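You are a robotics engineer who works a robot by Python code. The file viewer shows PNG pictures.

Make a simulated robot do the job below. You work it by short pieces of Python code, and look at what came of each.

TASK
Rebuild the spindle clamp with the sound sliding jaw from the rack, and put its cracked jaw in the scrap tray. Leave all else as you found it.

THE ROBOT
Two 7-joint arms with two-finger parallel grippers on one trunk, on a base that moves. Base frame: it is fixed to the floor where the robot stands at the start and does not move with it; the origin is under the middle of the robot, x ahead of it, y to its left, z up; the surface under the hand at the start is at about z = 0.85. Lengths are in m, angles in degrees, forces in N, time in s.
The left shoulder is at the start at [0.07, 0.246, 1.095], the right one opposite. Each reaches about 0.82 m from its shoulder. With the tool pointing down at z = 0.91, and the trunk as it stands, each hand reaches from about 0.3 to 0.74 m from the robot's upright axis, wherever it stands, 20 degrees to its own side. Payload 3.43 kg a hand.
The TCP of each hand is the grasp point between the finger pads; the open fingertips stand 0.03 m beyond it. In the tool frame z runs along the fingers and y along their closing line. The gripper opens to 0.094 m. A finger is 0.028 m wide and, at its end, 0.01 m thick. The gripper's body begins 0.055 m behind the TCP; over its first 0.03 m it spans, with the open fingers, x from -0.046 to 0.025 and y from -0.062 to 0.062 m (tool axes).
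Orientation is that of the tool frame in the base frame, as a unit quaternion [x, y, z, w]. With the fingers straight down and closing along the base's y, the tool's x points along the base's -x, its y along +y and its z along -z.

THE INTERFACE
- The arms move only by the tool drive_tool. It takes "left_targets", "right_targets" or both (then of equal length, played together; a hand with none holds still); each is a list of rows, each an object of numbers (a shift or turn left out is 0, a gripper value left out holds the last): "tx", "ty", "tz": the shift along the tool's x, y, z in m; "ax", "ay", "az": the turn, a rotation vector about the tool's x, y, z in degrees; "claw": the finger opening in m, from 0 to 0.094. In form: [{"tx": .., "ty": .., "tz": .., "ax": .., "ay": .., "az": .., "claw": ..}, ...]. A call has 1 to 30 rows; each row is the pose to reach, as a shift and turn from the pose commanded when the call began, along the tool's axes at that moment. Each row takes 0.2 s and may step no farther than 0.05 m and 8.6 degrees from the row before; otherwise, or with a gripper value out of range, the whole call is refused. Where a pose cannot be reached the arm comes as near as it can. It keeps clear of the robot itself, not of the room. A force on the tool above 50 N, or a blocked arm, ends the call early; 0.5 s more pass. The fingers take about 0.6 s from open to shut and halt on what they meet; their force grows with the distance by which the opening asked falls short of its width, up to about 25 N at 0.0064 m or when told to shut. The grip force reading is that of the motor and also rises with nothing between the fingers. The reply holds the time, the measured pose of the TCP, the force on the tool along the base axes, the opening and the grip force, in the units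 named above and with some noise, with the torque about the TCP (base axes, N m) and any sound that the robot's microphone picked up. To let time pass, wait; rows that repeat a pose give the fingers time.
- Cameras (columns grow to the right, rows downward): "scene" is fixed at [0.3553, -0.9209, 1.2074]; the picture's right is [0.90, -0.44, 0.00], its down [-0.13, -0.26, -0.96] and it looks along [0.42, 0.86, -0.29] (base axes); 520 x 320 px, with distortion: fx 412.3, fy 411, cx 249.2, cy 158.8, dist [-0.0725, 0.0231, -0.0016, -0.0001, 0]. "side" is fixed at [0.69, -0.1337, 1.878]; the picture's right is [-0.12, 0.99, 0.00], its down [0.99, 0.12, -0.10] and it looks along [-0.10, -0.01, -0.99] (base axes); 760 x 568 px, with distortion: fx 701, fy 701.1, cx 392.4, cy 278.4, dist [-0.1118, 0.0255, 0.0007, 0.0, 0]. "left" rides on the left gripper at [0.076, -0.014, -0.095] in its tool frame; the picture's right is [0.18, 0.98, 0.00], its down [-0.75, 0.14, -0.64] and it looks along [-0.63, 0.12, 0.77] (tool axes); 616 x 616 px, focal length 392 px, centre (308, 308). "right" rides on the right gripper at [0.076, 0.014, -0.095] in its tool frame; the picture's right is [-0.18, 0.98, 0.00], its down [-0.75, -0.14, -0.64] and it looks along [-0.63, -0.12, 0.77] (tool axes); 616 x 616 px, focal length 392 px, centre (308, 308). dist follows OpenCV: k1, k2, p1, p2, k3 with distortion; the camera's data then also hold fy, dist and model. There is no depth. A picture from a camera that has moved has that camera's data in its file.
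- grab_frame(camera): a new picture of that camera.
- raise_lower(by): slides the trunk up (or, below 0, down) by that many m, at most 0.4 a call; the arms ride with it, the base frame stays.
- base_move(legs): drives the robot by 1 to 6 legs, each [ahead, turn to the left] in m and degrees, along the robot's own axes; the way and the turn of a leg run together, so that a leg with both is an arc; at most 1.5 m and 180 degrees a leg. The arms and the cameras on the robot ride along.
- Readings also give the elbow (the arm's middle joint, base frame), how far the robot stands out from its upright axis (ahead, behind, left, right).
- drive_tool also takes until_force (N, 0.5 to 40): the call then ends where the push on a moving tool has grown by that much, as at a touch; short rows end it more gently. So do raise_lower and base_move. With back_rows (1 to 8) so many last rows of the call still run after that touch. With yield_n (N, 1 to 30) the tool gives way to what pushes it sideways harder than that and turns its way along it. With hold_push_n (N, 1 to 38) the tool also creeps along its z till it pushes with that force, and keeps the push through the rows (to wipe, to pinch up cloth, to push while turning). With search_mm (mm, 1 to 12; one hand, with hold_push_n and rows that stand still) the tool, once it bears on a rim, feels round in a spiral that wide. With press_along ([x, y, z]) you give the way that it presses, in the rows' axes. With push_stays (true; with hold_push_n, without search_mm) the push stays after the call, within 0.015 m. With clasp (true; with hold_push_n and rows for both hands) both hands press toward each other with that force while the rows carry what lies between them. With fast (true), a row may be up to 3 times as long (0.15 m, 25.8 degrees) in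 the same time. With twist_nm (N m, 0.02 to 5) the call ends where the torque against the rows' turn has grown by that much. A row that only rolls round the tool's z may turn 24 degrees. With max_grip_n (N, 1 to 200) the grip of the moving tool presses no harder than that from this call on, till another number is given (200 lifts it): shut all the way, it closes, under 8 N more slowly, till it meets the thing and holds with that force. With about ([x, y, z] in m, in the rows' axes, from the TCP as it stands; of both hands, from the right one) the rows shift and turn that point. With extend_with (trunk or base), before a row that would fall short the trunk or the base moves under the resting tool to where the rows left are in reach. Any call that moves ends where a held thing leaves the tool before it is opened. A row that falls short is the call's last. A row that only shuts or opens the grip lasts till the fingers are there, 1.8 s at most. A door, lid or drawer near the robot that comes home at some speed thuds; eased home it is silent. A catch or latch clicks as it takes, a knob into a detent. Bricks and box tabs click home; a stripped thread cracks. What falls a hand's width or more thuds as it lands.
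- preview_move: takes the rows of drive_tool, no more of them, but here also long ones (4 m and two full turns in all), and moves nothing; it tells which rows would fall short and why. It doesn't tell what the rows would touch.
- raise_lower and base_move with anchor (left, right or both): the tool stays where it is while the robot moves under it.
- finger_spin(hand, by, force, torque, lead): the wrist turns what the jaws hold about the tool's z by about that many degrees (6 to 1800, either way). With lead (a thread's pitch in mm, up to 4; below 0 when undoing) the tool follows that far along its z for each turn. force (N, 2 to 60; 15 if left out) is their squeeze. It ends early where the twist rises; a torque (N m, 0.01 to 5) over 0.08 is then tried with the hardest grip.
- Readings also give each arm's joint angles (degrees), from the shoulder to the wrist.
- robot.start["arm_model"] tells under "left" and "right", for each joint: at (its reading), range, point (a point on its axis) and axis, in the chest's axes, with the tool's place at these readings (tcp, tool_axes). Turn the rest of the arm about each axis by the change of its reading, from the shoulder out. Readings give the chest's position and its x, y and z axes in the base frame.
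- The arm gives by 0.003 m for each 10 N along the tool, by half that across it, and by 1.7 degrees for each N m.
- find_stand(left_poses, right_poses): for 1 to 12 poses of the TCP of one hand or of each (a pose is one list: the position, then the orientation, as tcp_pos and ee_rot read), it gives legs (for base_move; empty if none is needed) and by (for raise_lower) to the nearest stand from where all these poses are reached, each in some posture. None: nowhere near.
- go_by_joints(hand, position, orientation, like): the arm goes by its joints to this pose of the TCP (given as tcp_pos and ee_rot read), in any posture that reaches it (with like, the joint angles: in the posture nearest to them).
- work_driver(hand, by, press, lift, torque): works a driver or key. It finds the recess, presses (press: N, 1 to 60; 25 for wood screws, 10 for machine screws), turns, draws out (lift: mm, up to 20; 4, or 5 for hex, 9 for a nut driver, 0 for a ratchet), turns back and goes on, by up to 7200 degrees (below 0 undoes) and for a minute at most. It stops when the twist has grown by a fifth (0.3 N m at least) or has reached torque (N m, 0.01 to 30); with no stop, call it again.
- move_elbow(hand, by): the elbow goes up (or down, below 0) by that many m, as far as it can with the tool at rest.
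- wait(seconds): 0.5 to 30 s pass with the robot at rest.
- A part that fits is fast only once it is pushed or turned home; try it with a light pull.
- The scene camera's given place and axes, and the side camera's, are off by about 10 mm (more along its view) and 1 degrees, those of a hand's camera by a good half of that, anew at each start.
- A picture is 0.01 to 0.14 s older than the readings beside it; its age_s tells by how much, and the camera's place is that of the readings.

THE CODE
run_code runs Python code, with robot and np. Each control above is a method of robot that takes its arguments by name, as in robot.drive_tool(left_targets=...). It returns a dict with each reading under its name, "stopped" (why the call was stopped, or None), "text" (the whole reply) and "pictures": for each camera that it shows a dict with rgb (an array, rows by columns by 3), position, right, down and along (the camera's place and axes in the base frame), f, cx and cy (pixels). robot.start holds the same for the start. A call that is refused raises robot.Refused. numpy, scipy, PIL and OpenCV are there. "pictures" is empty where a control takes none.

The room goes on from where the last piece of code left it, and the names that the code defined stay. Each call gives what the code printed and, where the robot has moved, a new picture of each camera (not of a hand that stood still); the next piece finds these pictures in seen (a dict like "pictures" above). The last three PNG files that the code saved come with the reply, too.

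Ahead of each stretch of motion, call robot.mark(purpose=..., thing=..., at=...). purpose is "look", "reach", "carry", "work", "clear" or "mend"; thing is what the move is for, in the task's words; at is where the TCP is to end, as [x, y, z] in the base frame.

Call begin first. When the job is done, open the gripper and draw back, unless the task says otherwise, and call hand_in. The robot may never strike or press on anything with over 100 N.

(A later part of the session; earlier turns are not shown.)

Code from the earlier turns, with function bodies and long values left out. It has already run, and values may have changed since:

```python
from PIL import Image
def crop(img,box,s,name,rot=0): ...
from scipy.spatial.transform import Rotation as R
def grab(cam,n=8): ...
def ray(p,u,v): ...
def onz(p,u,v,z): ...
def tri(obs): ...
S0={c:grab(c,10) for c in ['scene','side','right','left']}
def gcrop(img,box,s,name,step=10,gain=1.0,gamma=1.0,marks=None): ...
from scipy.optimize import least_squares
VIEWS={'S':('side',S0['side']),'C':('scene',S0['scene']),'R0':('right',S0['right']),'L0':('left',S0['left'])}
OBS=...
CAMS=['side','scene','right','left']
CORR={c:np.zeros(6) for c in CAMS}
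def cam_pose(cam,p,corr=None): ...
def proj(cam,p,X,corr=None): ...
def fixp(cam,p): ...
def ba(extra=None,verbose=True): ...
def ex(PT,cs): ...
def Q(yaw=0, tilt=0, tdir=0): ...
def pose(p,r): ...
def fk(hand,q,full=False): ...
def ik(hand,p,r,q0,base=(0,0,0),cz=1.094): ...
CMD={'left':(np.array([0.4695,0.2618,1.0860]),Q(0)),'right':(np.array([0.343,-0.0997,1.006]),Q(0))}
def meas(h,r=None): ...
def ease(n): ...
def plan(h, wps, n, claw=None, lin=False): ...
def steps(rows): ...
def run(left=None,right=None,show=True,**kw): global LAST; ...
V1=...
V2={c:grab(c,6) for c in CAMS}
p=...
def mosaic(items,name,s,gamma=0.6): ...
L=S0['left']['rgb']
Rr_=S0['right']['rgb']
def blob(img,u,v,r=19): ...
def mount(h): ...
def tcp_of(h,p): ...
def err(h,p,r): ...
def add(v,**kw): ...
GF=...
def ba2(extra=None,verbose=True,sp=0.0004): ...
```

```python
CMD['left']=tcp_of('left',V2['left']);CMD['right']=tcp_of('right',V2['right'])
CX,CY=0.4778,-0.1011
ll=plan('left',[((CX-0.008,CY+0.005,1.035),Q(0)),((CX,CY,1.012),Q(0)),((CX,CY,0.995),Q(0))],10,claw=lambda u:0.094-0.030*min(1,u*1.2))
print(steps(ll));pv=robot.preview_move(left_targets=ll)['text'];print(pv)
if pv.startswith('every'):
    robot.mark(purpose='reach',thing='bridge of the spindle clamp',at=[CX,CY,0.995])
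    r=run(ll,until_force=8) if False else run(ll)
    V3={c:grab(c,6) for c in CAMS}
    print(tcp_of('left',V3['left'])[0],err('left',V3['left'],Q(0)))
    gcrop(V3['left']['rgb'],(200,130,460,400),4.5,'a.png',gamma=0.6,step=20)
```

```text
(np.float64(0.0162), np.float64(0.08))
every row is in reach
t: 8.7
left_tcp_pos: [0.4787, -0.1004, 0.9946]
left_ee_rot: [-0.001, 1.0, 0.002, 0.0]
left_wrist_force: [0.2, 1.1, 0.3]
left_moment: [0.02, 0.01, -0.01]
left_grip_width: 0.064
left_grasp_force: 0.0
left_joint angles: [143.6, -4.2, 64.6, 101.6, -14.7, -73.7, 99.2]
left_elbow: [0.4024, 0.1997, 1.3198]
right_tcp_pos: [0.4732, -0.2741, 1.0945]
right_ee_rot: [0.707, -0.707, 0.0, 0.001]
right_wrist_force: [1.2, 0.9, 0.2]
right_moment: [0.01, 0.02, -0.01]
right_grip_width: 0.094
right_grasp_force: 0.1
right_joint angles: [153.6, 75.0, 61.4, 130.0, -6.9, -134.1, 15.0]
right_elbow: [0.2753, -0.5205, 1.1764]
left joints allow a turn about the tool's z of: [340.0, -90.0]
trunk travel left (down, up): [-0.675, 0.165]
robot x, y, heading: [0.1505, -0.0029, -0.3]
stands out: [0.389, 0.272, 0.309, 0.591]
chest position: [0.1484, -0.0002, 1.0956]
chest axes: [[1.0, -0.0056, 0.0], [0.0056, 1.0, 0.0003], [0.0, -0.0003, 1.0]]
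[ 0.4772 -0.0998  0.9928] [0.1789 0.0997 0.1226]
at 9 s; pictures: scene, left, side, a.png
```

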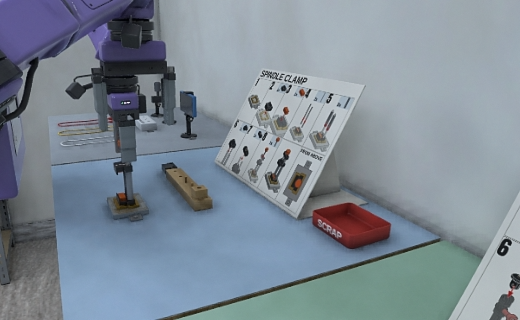

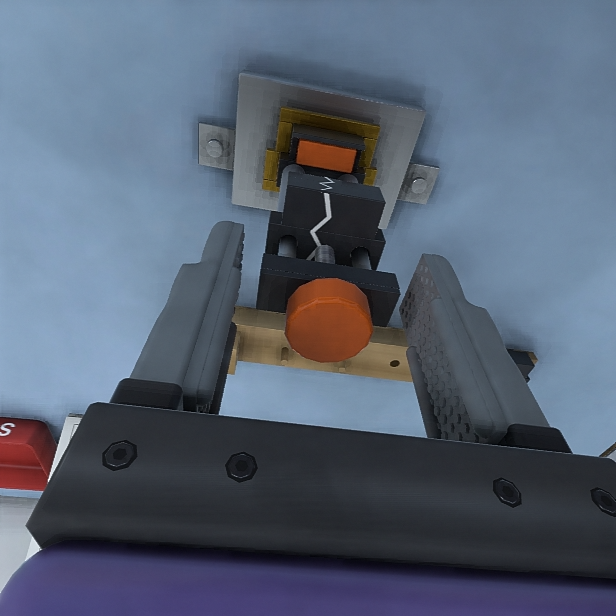

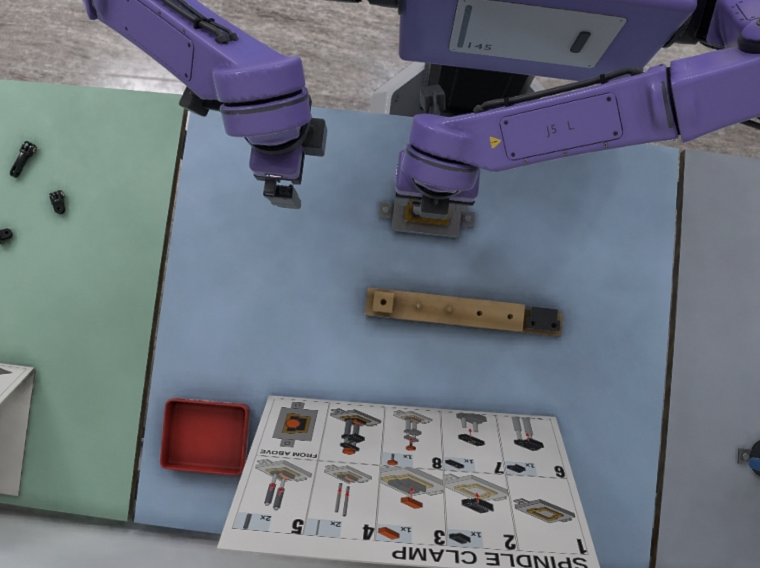

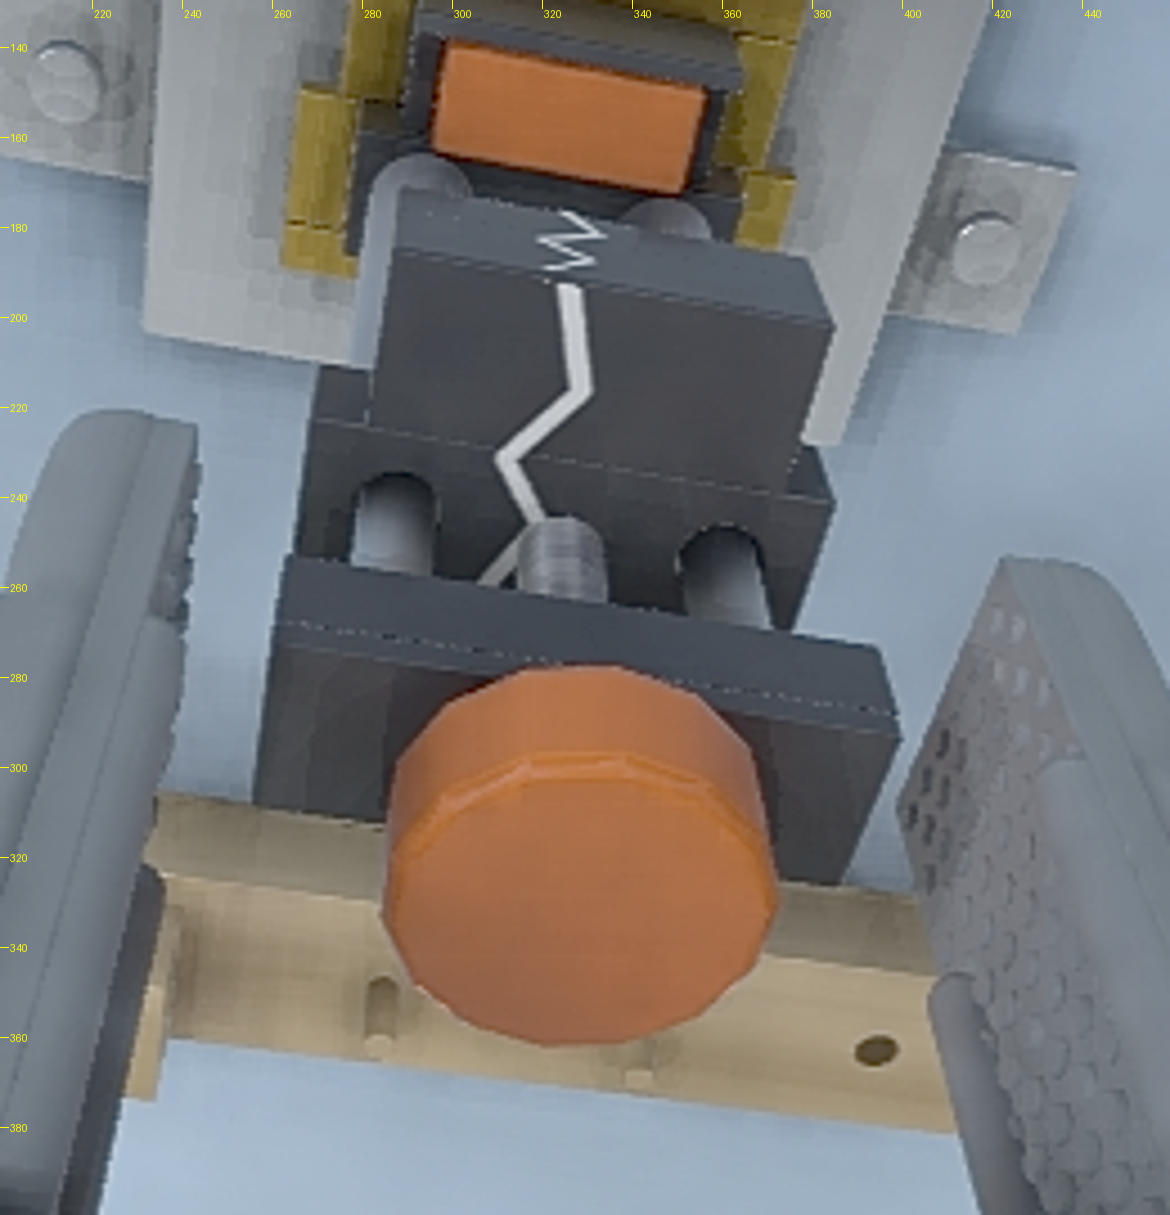

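```python
def uv(px,py,box,s): return (box[0]+px/s-.5,box[1]+py/s-.5)
b=(200,130);s=4.5
VIEWS['L3']=('left',V3['left'])
add('L3',pl_fr=uv(143,331,b,s),pl_fl=uv(836,445,b,s),bolt_r=uv(64,86,b,s),bolt_l=uv(985,251,b,s),jaw_fr=uv(392,250,b,s),jaw_fl=uv(835,326,b,s),jaw_lipr=uv(399,189,b,s),jaw_lipl=uv(808,258,b,s),jaw_cl=uv(835,502,b,s),
    br_fr=uv(272,643,b,s),br_fl=uv(903,739,b,s),br_br=uv(252,803,b,s),br_bl=uv(840,884,b,s),br_fr0=uv(286,555,b,s),br_fl0=uv(879,648,b,s),rk_h2=uv(877,1051,b,s))
PT,DV=ba2(ex)
def tcp_fit(v):
    h,p=VIEWS[v];o,Rm=cam_pose(h,p,CORR[h]+DV[v]);o2,Rm2=cam_pose(h,mount(h));Rw=R.from_matrix(Rm@Rm2.T);return o-Rw.apply(o2),Rw
p,q=tcp_fit('L3');print(p,np.degrees((q*Q(0).inv()).as_rotvec()))
for n in('br_fr','br_fl','br_br','br_bl','br_fr0','br_fl0'): print(n,q.inv().apply(PT[n]-p))
```

```text
cost 271.3409474746012 191 g [ 0.0134  0.0475  0.03    0.0238 -0.0634  0.0216  0.0393]
side [ 1.4041 -3.9748 -3.9716] [0.123  0.263  0.8503]
scene [  2.3388  -1.0078 -11.8168] [-0.7746 -0.0252 -0.7726]
right [-3.0951 -2.6844 -2.0259] [-0.1149 -0.1733 -0.619 ]
left [-6.1449 -5.63   -3.0829] [ 0.3995 -0.4563  0.1409]
R0 [ 0.24 -0.4  -0.04] [ 0.05  0.07 -0.03]
L0 [-0.05  0.22 -0.04] [-0.05 -0.02 -0.03]
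L1 [-0.1   0.11  0.08] [-0.04 -0.02  0.04]
L2 [ 0.05 -0.26  0.26] [ 0.14 -0.    0.01]
R2 [-0.18  0.16  0.08] [0.04 0.01 0.03]
R1 [-0.  0.  0.] [ 0. -0.  0.]
L3 [-0.32  0.01 -0.46] [-0.09  0.02 -0.01]
pl_nr [ 0.4368 -0.1505  0.859 ] [0.6 0.5 1.2] {'S': 0.6, 'R0': 0.5, 'C': 0.5, 'L2': 0.4, 'R2': 0.4}
pl_nl [ 0.4366 -0.0516  0.859 ] [0.6 0.4 1.2] {'S': 0.6, 'R0': 0.4, 'C': 0.8, 'L1': 0.7, 'L2': 0.3, 'R2': 0.4}
pl_fr [ 0.5078 -0.1502  0.859 ] [0.6 0.5 1.2] {'S': 0.4, 'R0': 0.4, 'C': 0.3, 'R2': 0.2, 'L3': 0.2}
pl_fl [ 0.5076 -0.0513  0.859 ] [0.7 0.5 1.2] {'S': 0.1, 'R0': 0.5, 'C': 0.3, 'L1': 0.4, 'L2': 0.2, 'R2': 0.3, 'L3': 0.3}
bolt_r [ 0.4783 -0.1629  0.854 ] [0.6 0.5 1.2] {'S': 0.5, 'R0': 0.3, 'C': 0.0, 'L2': 0.4, 'R2': 0.2, 'L3': 0.7}
bolt_l [ 0.4779 -0.0388  0.854 ] [0.7 0.5 1.2] {'S': 0.3, 'R0': 0.1, 'L1': 0.3, 'L2': 0.3, 'L3': 0.3}
jaw_fr [ 0.4541 -0.1196  0.9472] [0.6 0.4 1.1] {'S': 0.0, 'R0': 0.3, 'L1': 0.4, 'L3': 0.3}
jaw_fl [ 0.4539 -0.0822  0.9472] [0.6 0.3 1.1] {'S': 0.2, 'R0': 0.3, 'C': 0.6, 'L1': 0.1, 'L2': 0.3, 'R2': 0.5, 'L3': 0.4}
knob [ 0.4784 -0.1001  0.9971] [0.6 0.4 1.1] {'S': 0.4, 'C': 0.4, 'R2': 0.1, 'L2': 0.2}
blk_h [ 0.6177 -0.1506  0.8907] [1.  0.9 1.8] {'S': 0.3, 'C': 0.5}
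rk_h1 [ 0.6181 -0.011   0.8691] [0.8 0.7 1.4] {'S': 0.2, 'C': 0.2, 'L2': 0.1, 'R2': 0.2}
rk_h2 [0.6179 0.0335 0.869 ] [0.8 0.7 1.4] {'S': 0.3, 'C': 0.4, 'L0': 0.4, 'L2': 0.6, 'R2': 0.4, 'L3': 50.9}
rk_nl [0.5982 0.0543 0.8691] [0.8 0.7 1.4] {'S': 0.2, 'L0': 0.2, 'C': 0.2, 'L2': 0.1, 'R2': 0.8}
rk_fl [0.6375 0.0539 0.8691] [0.9 0.7 1.4] {'S': 0.4, 'L0': 0.2, 'C': 0.1, 'L2': 0.1, 'R2': 0.2}
sp_hr [0.6239 0.069  0.8692] [0.9 0.7 1.4] {'S': 0.1, 'L0': 0.2, 'L2': 0.1, 'R2': 0.1}
sp_hl [0.6236 0.0987 0.8692] [0.9 0.8 1.4] {'S': 0.4, 'L0': 0.5, 'L2': 0.4}
sp_fr [0.6005 0.065  0.8691] [0.8 0.7 1.4] {'S': 0.8, 'L0': 0.9, 'L2': 0.4}
sp_fl [0.6003 0.1024 0.8691] [0.8 0.7 1.4] {'S': 0.1, 'L0': 0.2, 'C': 0.2, 'L2': 0.2}
jaw_br [ 0.4853 -0.1248  0.9482] [0.6 0.5 1.1] {'L1': 0.3, 'R2': 0.3}
jaw_lipl [ 0.454  -0.0824  0.9327] [0.6 0.4 1.2] {'L1': 0.4, 'L2': 0.4, 'R0': 0.3, 'L3': 0.1}
jaw_lipr [ 0.4546 -0.1197  0.9321] [0.6 0.4 1.1] {'L1': 0.4, 'L2': 0.2, 'R2': 0.0, 'R0': 0.2, 'L3': 0.1}
jaw_cl [ 0.4696 -0.0773  0.948 ] [0.7 0.4 1.2] {'L1': 0.8, 'L2': 0.2, 'R0': 0.3, 'L3': 0.0}
br_fl [ 0.4704 -0.0768  0.9815] [0.7 0.4 1.2] {'L2': 0.6, 'S': 0.4, 'L3': 0.4}
br_bl [ 0.4855 -0.0771  0.9817] [0.7 0.4 1.2] {'L2': 0.4, 'S': 0.1, 'L3': 0.2}
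br_fl0 [ 0.4695 -0.0772  0.9709] [0.8 0.4 1.4] {'L2': 0.3, 'L3': 0.2}
sp_br [0.6318 0.0605 0.869 ] [1.1 0.9 1.7] {'L2': 0.3, 'S': 0.5}
sp_bl [0.6313 0.1075 0.8693] [1.1 1.  1.7] {'L2': 0.1, 'S': 0.2}
br_br [ 0.4856 -0.1245  0.9814] [0.6 0.4 1.1] {'R2': 0.8, 'S': 0.4, 'L3': 0.2}
br_fr [ 0.4705 -0.1246  0.9813] [0.6 0.4 1.1] {'R2': 0.6, 'S': 0.2, 'L3': 0.2}
br_fr0 [ 0.4698 -0.1245  0.9707] [0.6 0.4 1.1] {'R2': 0.8, 'L3': 0.3}
[ 0.4771 -0.1001  0.9933] [0.2013 0.0086 0.1445]
br_fr [ 0.0067 -0.0245  0.0119]
br_fl [0.0067 0.0233 0.0119]
br_br [-0.0085 -0.0245  0.0118]
br_bl [-0.0084  0.023   0.0116]
br_fr0 [ 0.0074 -0.0245  0.0225]
br_fl0 [0.0076 0.0229 0.0225]
at 9 s; pictures: none, as the robot has not moved
```

```python
OBS['rk_h1']['L3']=OBS['rk_h2'].pop('L3');PT,DV=ba2(ex,verbose=False)
CMD['left']=tcp_fit('L3')
robot.mark(purpose='reach',thing='bridge of the spindle clamp',at=[CX,CY,0.994])
r=run([dict(ty=-0.0007,claw=0.056),dict(ty=-0.0007,claw=0.0),dict(ty=-0.0007,claw=0.0)])
V4={c:grab(c,4) for c in CAMS}
print(tcp_of('left',V4['left'])[0],err('left',V4['left'],Q(0)))
```

```text
t: 10.0
left_tcp_pos: [0.4801, -0.1011, 0.9954]
left_ee_rot: [-0.001, 1.0, 0.002, 0.001]
left_wrist_force: [2.5, -0.4, 1.1]
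left_mean force: [1.37, -0.52, 0.63]
left_moment: [0.0, -0.03, 0.04]
left_grip_width: 0.0471
left_grasp_force: 24.6
left_joint angles: [143.7, -4.3, 64.6, 101.3, -14.5, -73.8, 99.1]
left_elbow: [0.4002, 0.1936, 1.3156]
right_tcp_pos: [0.4736, -0.2742, 1.0944]
right_ee_rot: [0.707, -0.707, 0.0, 0.001]
right_wrist_force: [-0.1, -0.5, -0.3]
right_mean force: [-0.06, 0.34, -0.1]
right_moment: [0.01, 0.06, 0.0]
right_grip_width: 0.094
right_grasp_force: 0.2
right_joint angles: [153.6, 75.0, 61.4, 130.0, -6.9, -134.1, 15.0]
right_elbow: [0.2753, -0.5205, 1.1764]
left joints allow a turn about the tool's z of: [340.0, -90.0]
trunk travel left (down, up): [-0.675, 0.165]
robot x, y, heading: [0.1506, -0.0029, -0.3]
stands out: [0.389, 0.272, 0.309, 0.591]
chest position: [0.1488, -0.0002, 1.0957]
chest axes: [[1.0, -0.0056, -0.0004], [0.0056, 1.0, 0.0003], [0.0004, -0.0003, 1.0]]
[ 0.4779 -0.1015  0.9942] [ 0.1503  0.0031 -0.0596]
at 10 s; pictures: scene, left, side
```

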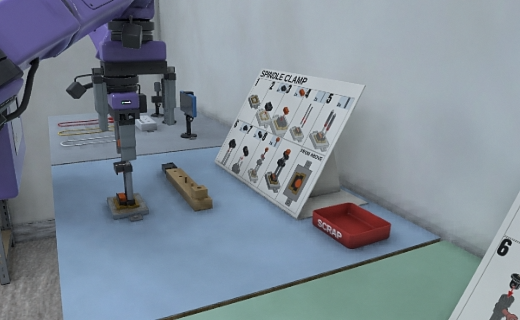

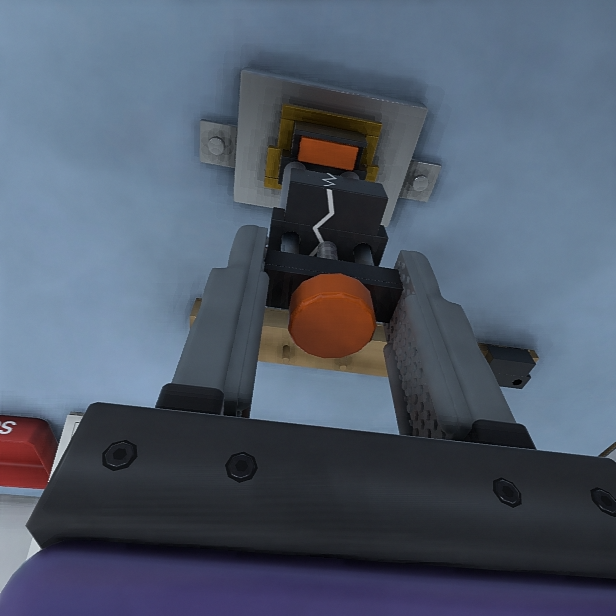

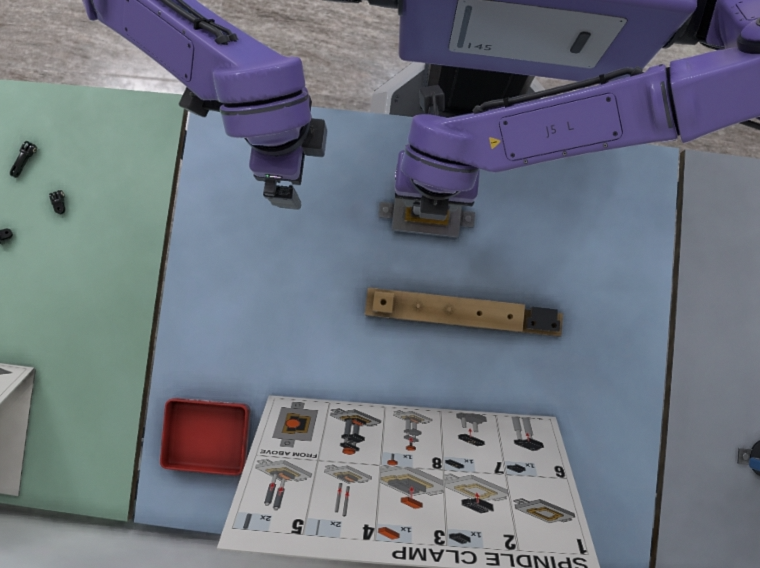

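```python
CMD['left']=tcp_of('left',V4['left']);SEAT_L=CMD['left']
robot.mark(purpose='work',thing='bridge with the spindle, off the rods',at=[CX,CY,1.006])
r=run([dict(tz=-0.002*i) for i in range(1,7)],until_force=12)
V5={c:grab(c,4) for c in CAMS}
print(tcp_of('left',V5['left'])[0],err('left',V5['left'],Q(0)))
mosaic([(V4['scene']['rgb'],(100,130,160,225)),(V5['scene']['rgb'],(100,130,160,225))],'a.png',10)
mosaic([(V4['right']['rgb'],(295,215,395,415)),(V5['right']['rgb'],(295,215,395,415))],'b.png',6)
```

```text
t: 11.7
left_tcp_pos: [0.4778, -0.102, 1.0069]
left_ee_rot: [-0.001, 1.0, 0.002, 0.0]
left_wrist_force: [-0.4, 0.4, -0.8]
left_moment: [-0.01, 0.0, 0.02]
left_grip_width: 0.0471
left_grasp_force: 24.9
left_joint angles: [144.6, -3.8, 65.2, 100.7, -12.9, -75.7, 99.2]
left_elbow: [0.3964, 0.1968, 1.3222]
right_tcp_pos: [0.4734, -0.2741, 1.0945]
right_ee_rot: [0.707, -0.707, 0.0, 0.001]
right_wrist_force: [-0.5, 0.1, -0.1]
right_moment: [-0.01, -0.01, -0.02]
right_grip_width: 0.094
right_grasp_force: 0.0
right_joint angles: [153.6, 75.0, 61.4, 130.0, -6.9, -134.1, 15.0]
right_elbow: [0.2753, -0.5205, 1.1764]
left joints allow a turn about the tool's z of: [340.0, -100.0]
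trunk travel left (down, up): [-0.675, 0.165]
robot x, y, heading: [0.1505, -0.0029, -0.3]
stands out: [0.389, 0.272, 0.309, 0.591]
chest position: [0.1485, -0.0002, 1.0956]
chest axes: [[1.0, -0.0056, -0.0002], [0.0056, 1.0, 0.0002], [0.0002, -0.0002, 1.0]]
heard: pop
[ 0.4782 -0.1017  1.0071] [0.133  0.0951 0.07  ]
at 12 s; pictures: scene, left, side, a.png, b.png
```

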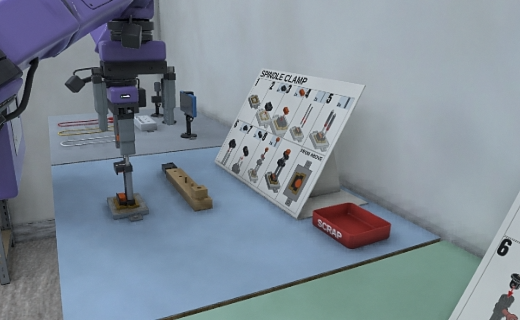

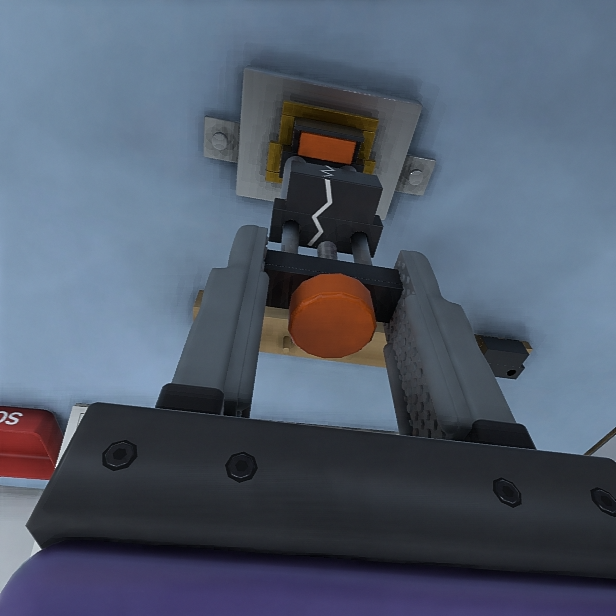

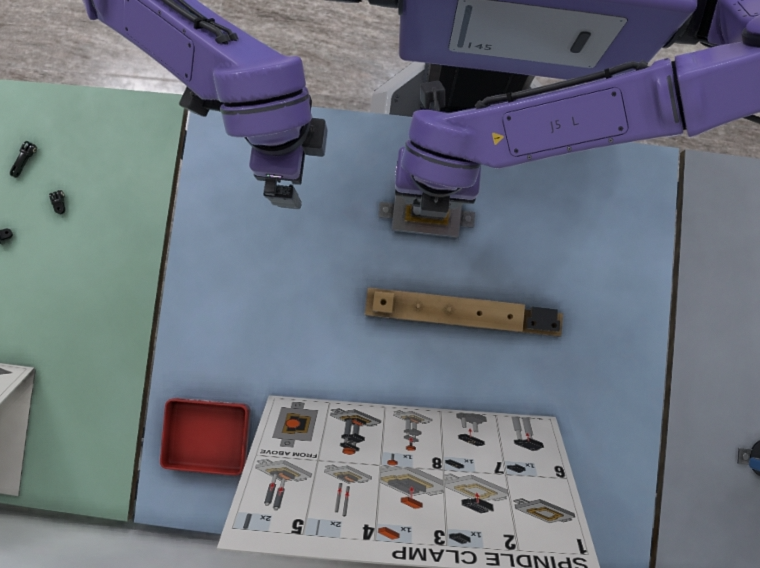

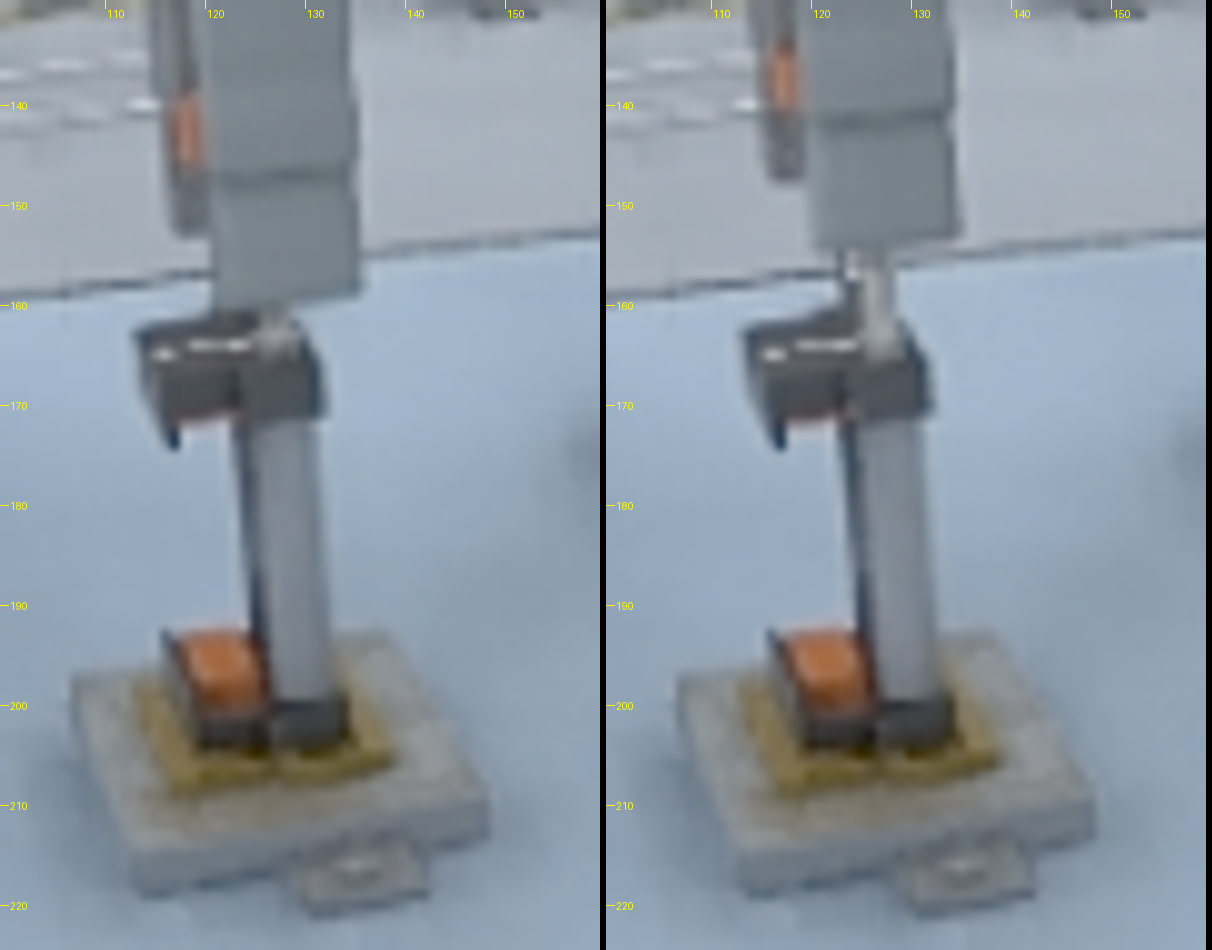

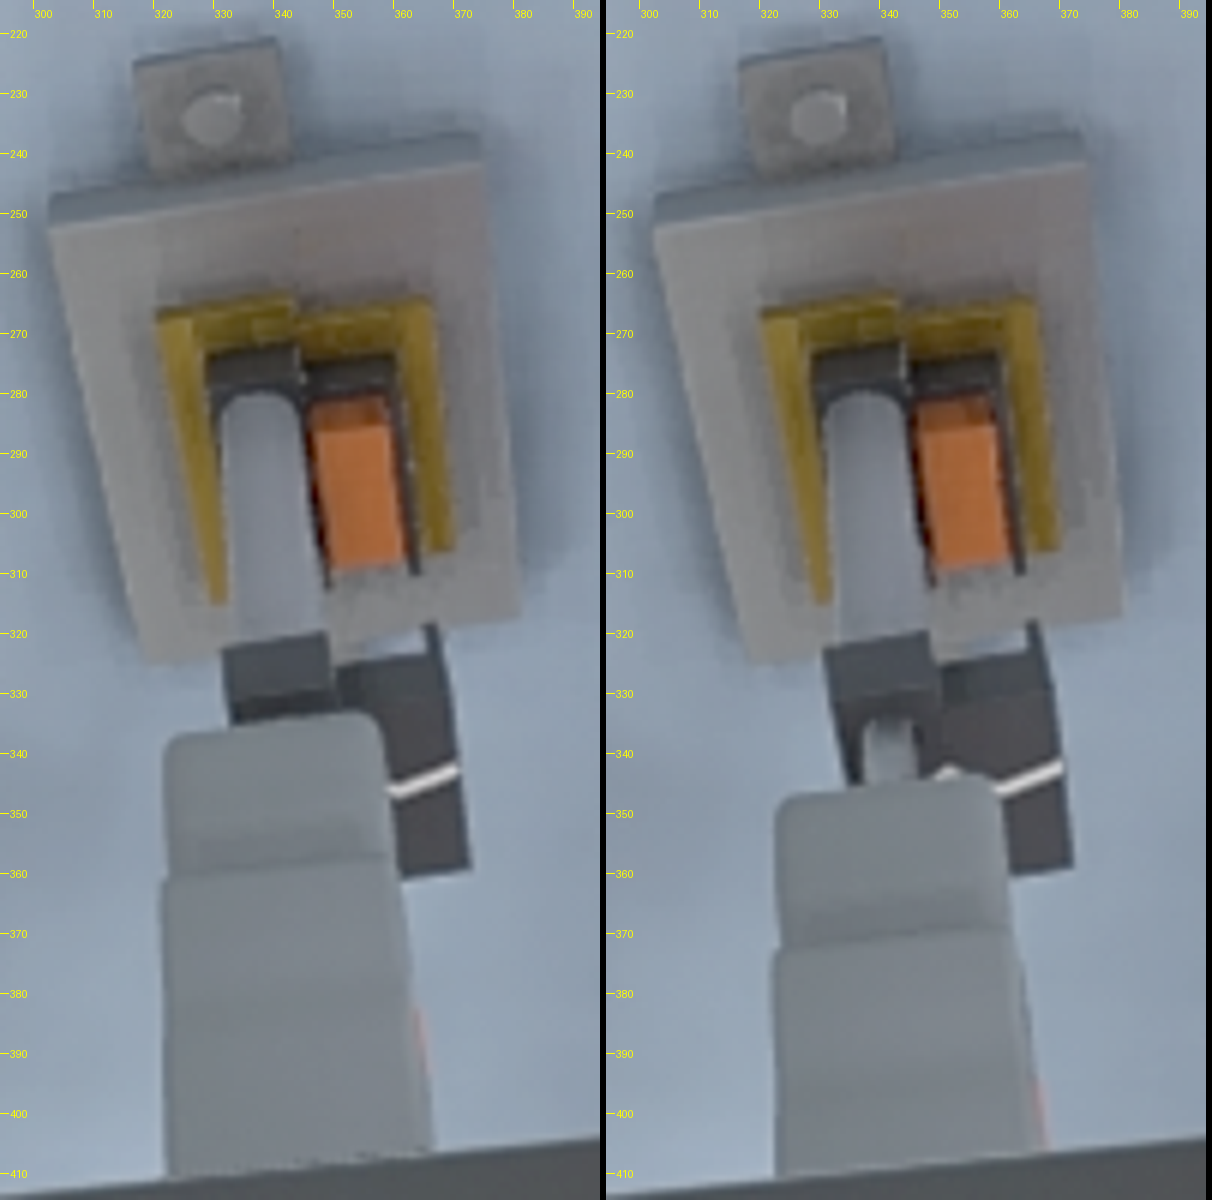

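```python
CMD['left']=tcp_of('left',V5['left']);CMD['right']=tcp_of('right',V5['right']);OFF_L=CMD['left']
JX,JY,JZ=0.4698,-0.1011,0.970
p0=CMD['left'][0]
HOLD=(0.445,0.165,1.06)
ll=plan('left',[((p0[0],p0[1],1.030),Q(0)),((p0[0],p0[1]+0.008,1.05),Q(0)),((0.47,-0.03,1.06),Q(0)),(HOLD,Q(0))],14)
rr=plan('right',[((JX,JY-0.04,1.045),Q(90)),((JX,JY,1.01),Q(90)),((JX,JY,JZ),Q(90))],14,claw=lambda u:0.094-0.046*min(1,u*1.4))
ll=ll+[ll[-1]]*5; rr=[dict(tx=0,ty=0,tz=0,ax=0,ay=0,az=0)]*5+rr
def world(h,rows):
    p0,r0=CMD[h];return np.array([p0+r0.apply([w.get(k,0) for k in('tx','ty','tz')]) for w in rows])
print(np.c_[world('left',ll),world('right',rr)]);print(steps(ll),steps(rr))
pv=robot.preview_move(left_targets=ll,right_targets=rr)['text'];print(pv)
```

```text
[[ 0.4782 -0.1017  1.0114  0.4748 -0.2738  1.0951]
 [ 0.4782 -0.1017  1.0233  0.4748 -0.2738  1.0951]
 [ 0.4782 -0.0985  1.0429  0.4748 -0.2738  1.0951]
 [ 0.4775 -0.0835  1.0539  0.4748 -0.2738  1.0951]
 [ 0.4733 -0.0534  1.0589  0.4748 -0.2738  1.0951]
 [ 0.4687 -0.0199  1.06    0.4746 -0.2704  1.0946]
 [ 0.4645  0.013   1.06    0.474  -0.2608  1.0931]
 [ 0.4602  0.0459  1.06    0.4732 -0.246   1.0901]
 [ 0.4562  0.0774  1.06    0.4723 -0.2274  1.085 ]
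 [ 0.4525  0.106   1.06    0.4713 -0.2062  1.0775]
 [ 0.4494  0.1303  1.06    0.4705 -0.1839  1.0679]
 [ 0.447   0.1489  1.06    0.47   -0.1615  1.0565]
 [ 0.4455  0.1608  1.06    0.4698 -0.1401  1.0444]
 [ 0.445   0.165   1.06    0.4698 -0.1165  1.0303]
 [ 0.445   0.165   1.06    0.4698 -0.1019  1.0143]
 [ 0.445   0.165   1.06    0.4698 -0.1011  0.9983]
 [ 0.445   0.165   1.06    0.4698 -0.1011  0.9837]
 [ 0.445   0.165   1.06    0.4698 -0.1011  0.9736]
 [ 0.445   0.165   1.06    0.4698 -0.1011  0.97  ]]
(np.float64(0.0339), np.float64(0.11)) (np.float64(0.0275), np.float64(0.02))
every row is in reach
at 12 s; pictures: scene, side
```

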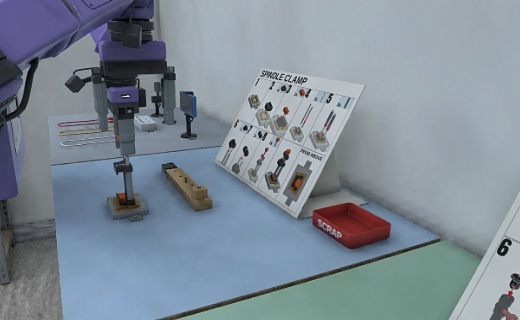

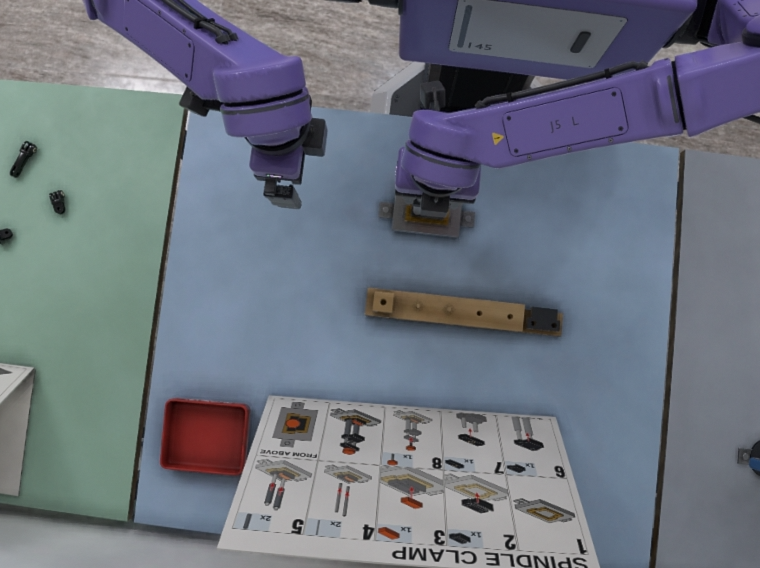

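```python
robot.mark(purpose='reach',thing='cracked jaw (left hand keeps the bridge aside)',at=[JX,JY,JZ])
r=run(ll,rr)
V6={c:grab(c,6) for c in CAMS}
print(tcp_of('right',V6['right'])[0],err('right',V6['right'],Q(90)))
gcrop(V6['right']['rgb'],(220,90,440,400),4.2,'a.png',gamma=0.6,step=20)
gcrop(V6['left']['rgb'],(220,200,440,400),5,'b.png',gamma=0.6,step=20)
```

```text
t: 16.1
left_tcp_pos: [0.4477, 0.1648, 1.0624]
left_ee_rot: [-0.001, 1.0, -0.001, 0.001]
left_wrist_force: [-0.9, 0.1, -0.4]
left_moment: [0.03, -0.02, -0.02]
left_grip_width: 0.0471
left_grasp_force: 24.8
left_joint angles: [154.6, 56.3, 60.2, 137.0, -15.8, -104.1, 102.9]
left_elbow: [0.3129, 0.4725, 1.2528]
right_tcp_pos: [0.4688, -0.1003, 0.9695]
right_ee_rot: [0.708, -0.707, 0.0, -0.002]
right_wrist_force: [-0.1, -0.5, -1.1]
right_moment: [0.0, 0.01, 0.0]
right_grip_width: 0.0479
right_grasp_force: 0.0
right_joint angles: [130.7, 41.8, 66.7, 135.0, -38.9, -88.1, 19.0]
right_elbow: [0.4014, -0.4216, 1.2414]
left joints allow a turn about the tool's z of: [330.0, -80.0]
right joints allow a turn about the tool's z of: [190.0, -240.0]
trunk travel left (down, up): [-0.675, 0.165]
robot x, y, heading: [0.1505, -0.0029, -0.3]
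stands out: [0.375, 0.272, 0.546, 0.491]
chest position: [0.1486, -0.0002, 1.0947]
chest axes: [[1.0, -0.0056, -0.0001], [0.0056, 1.0, -0.0002], [0.0001, 0.0002, 1.0]]
[ 0.4683 -0.1001  0.9687] [-0.023  -0.1393  0.0636]
at 16 s; pictures: scene, right, left, side, a.png, b.png
```

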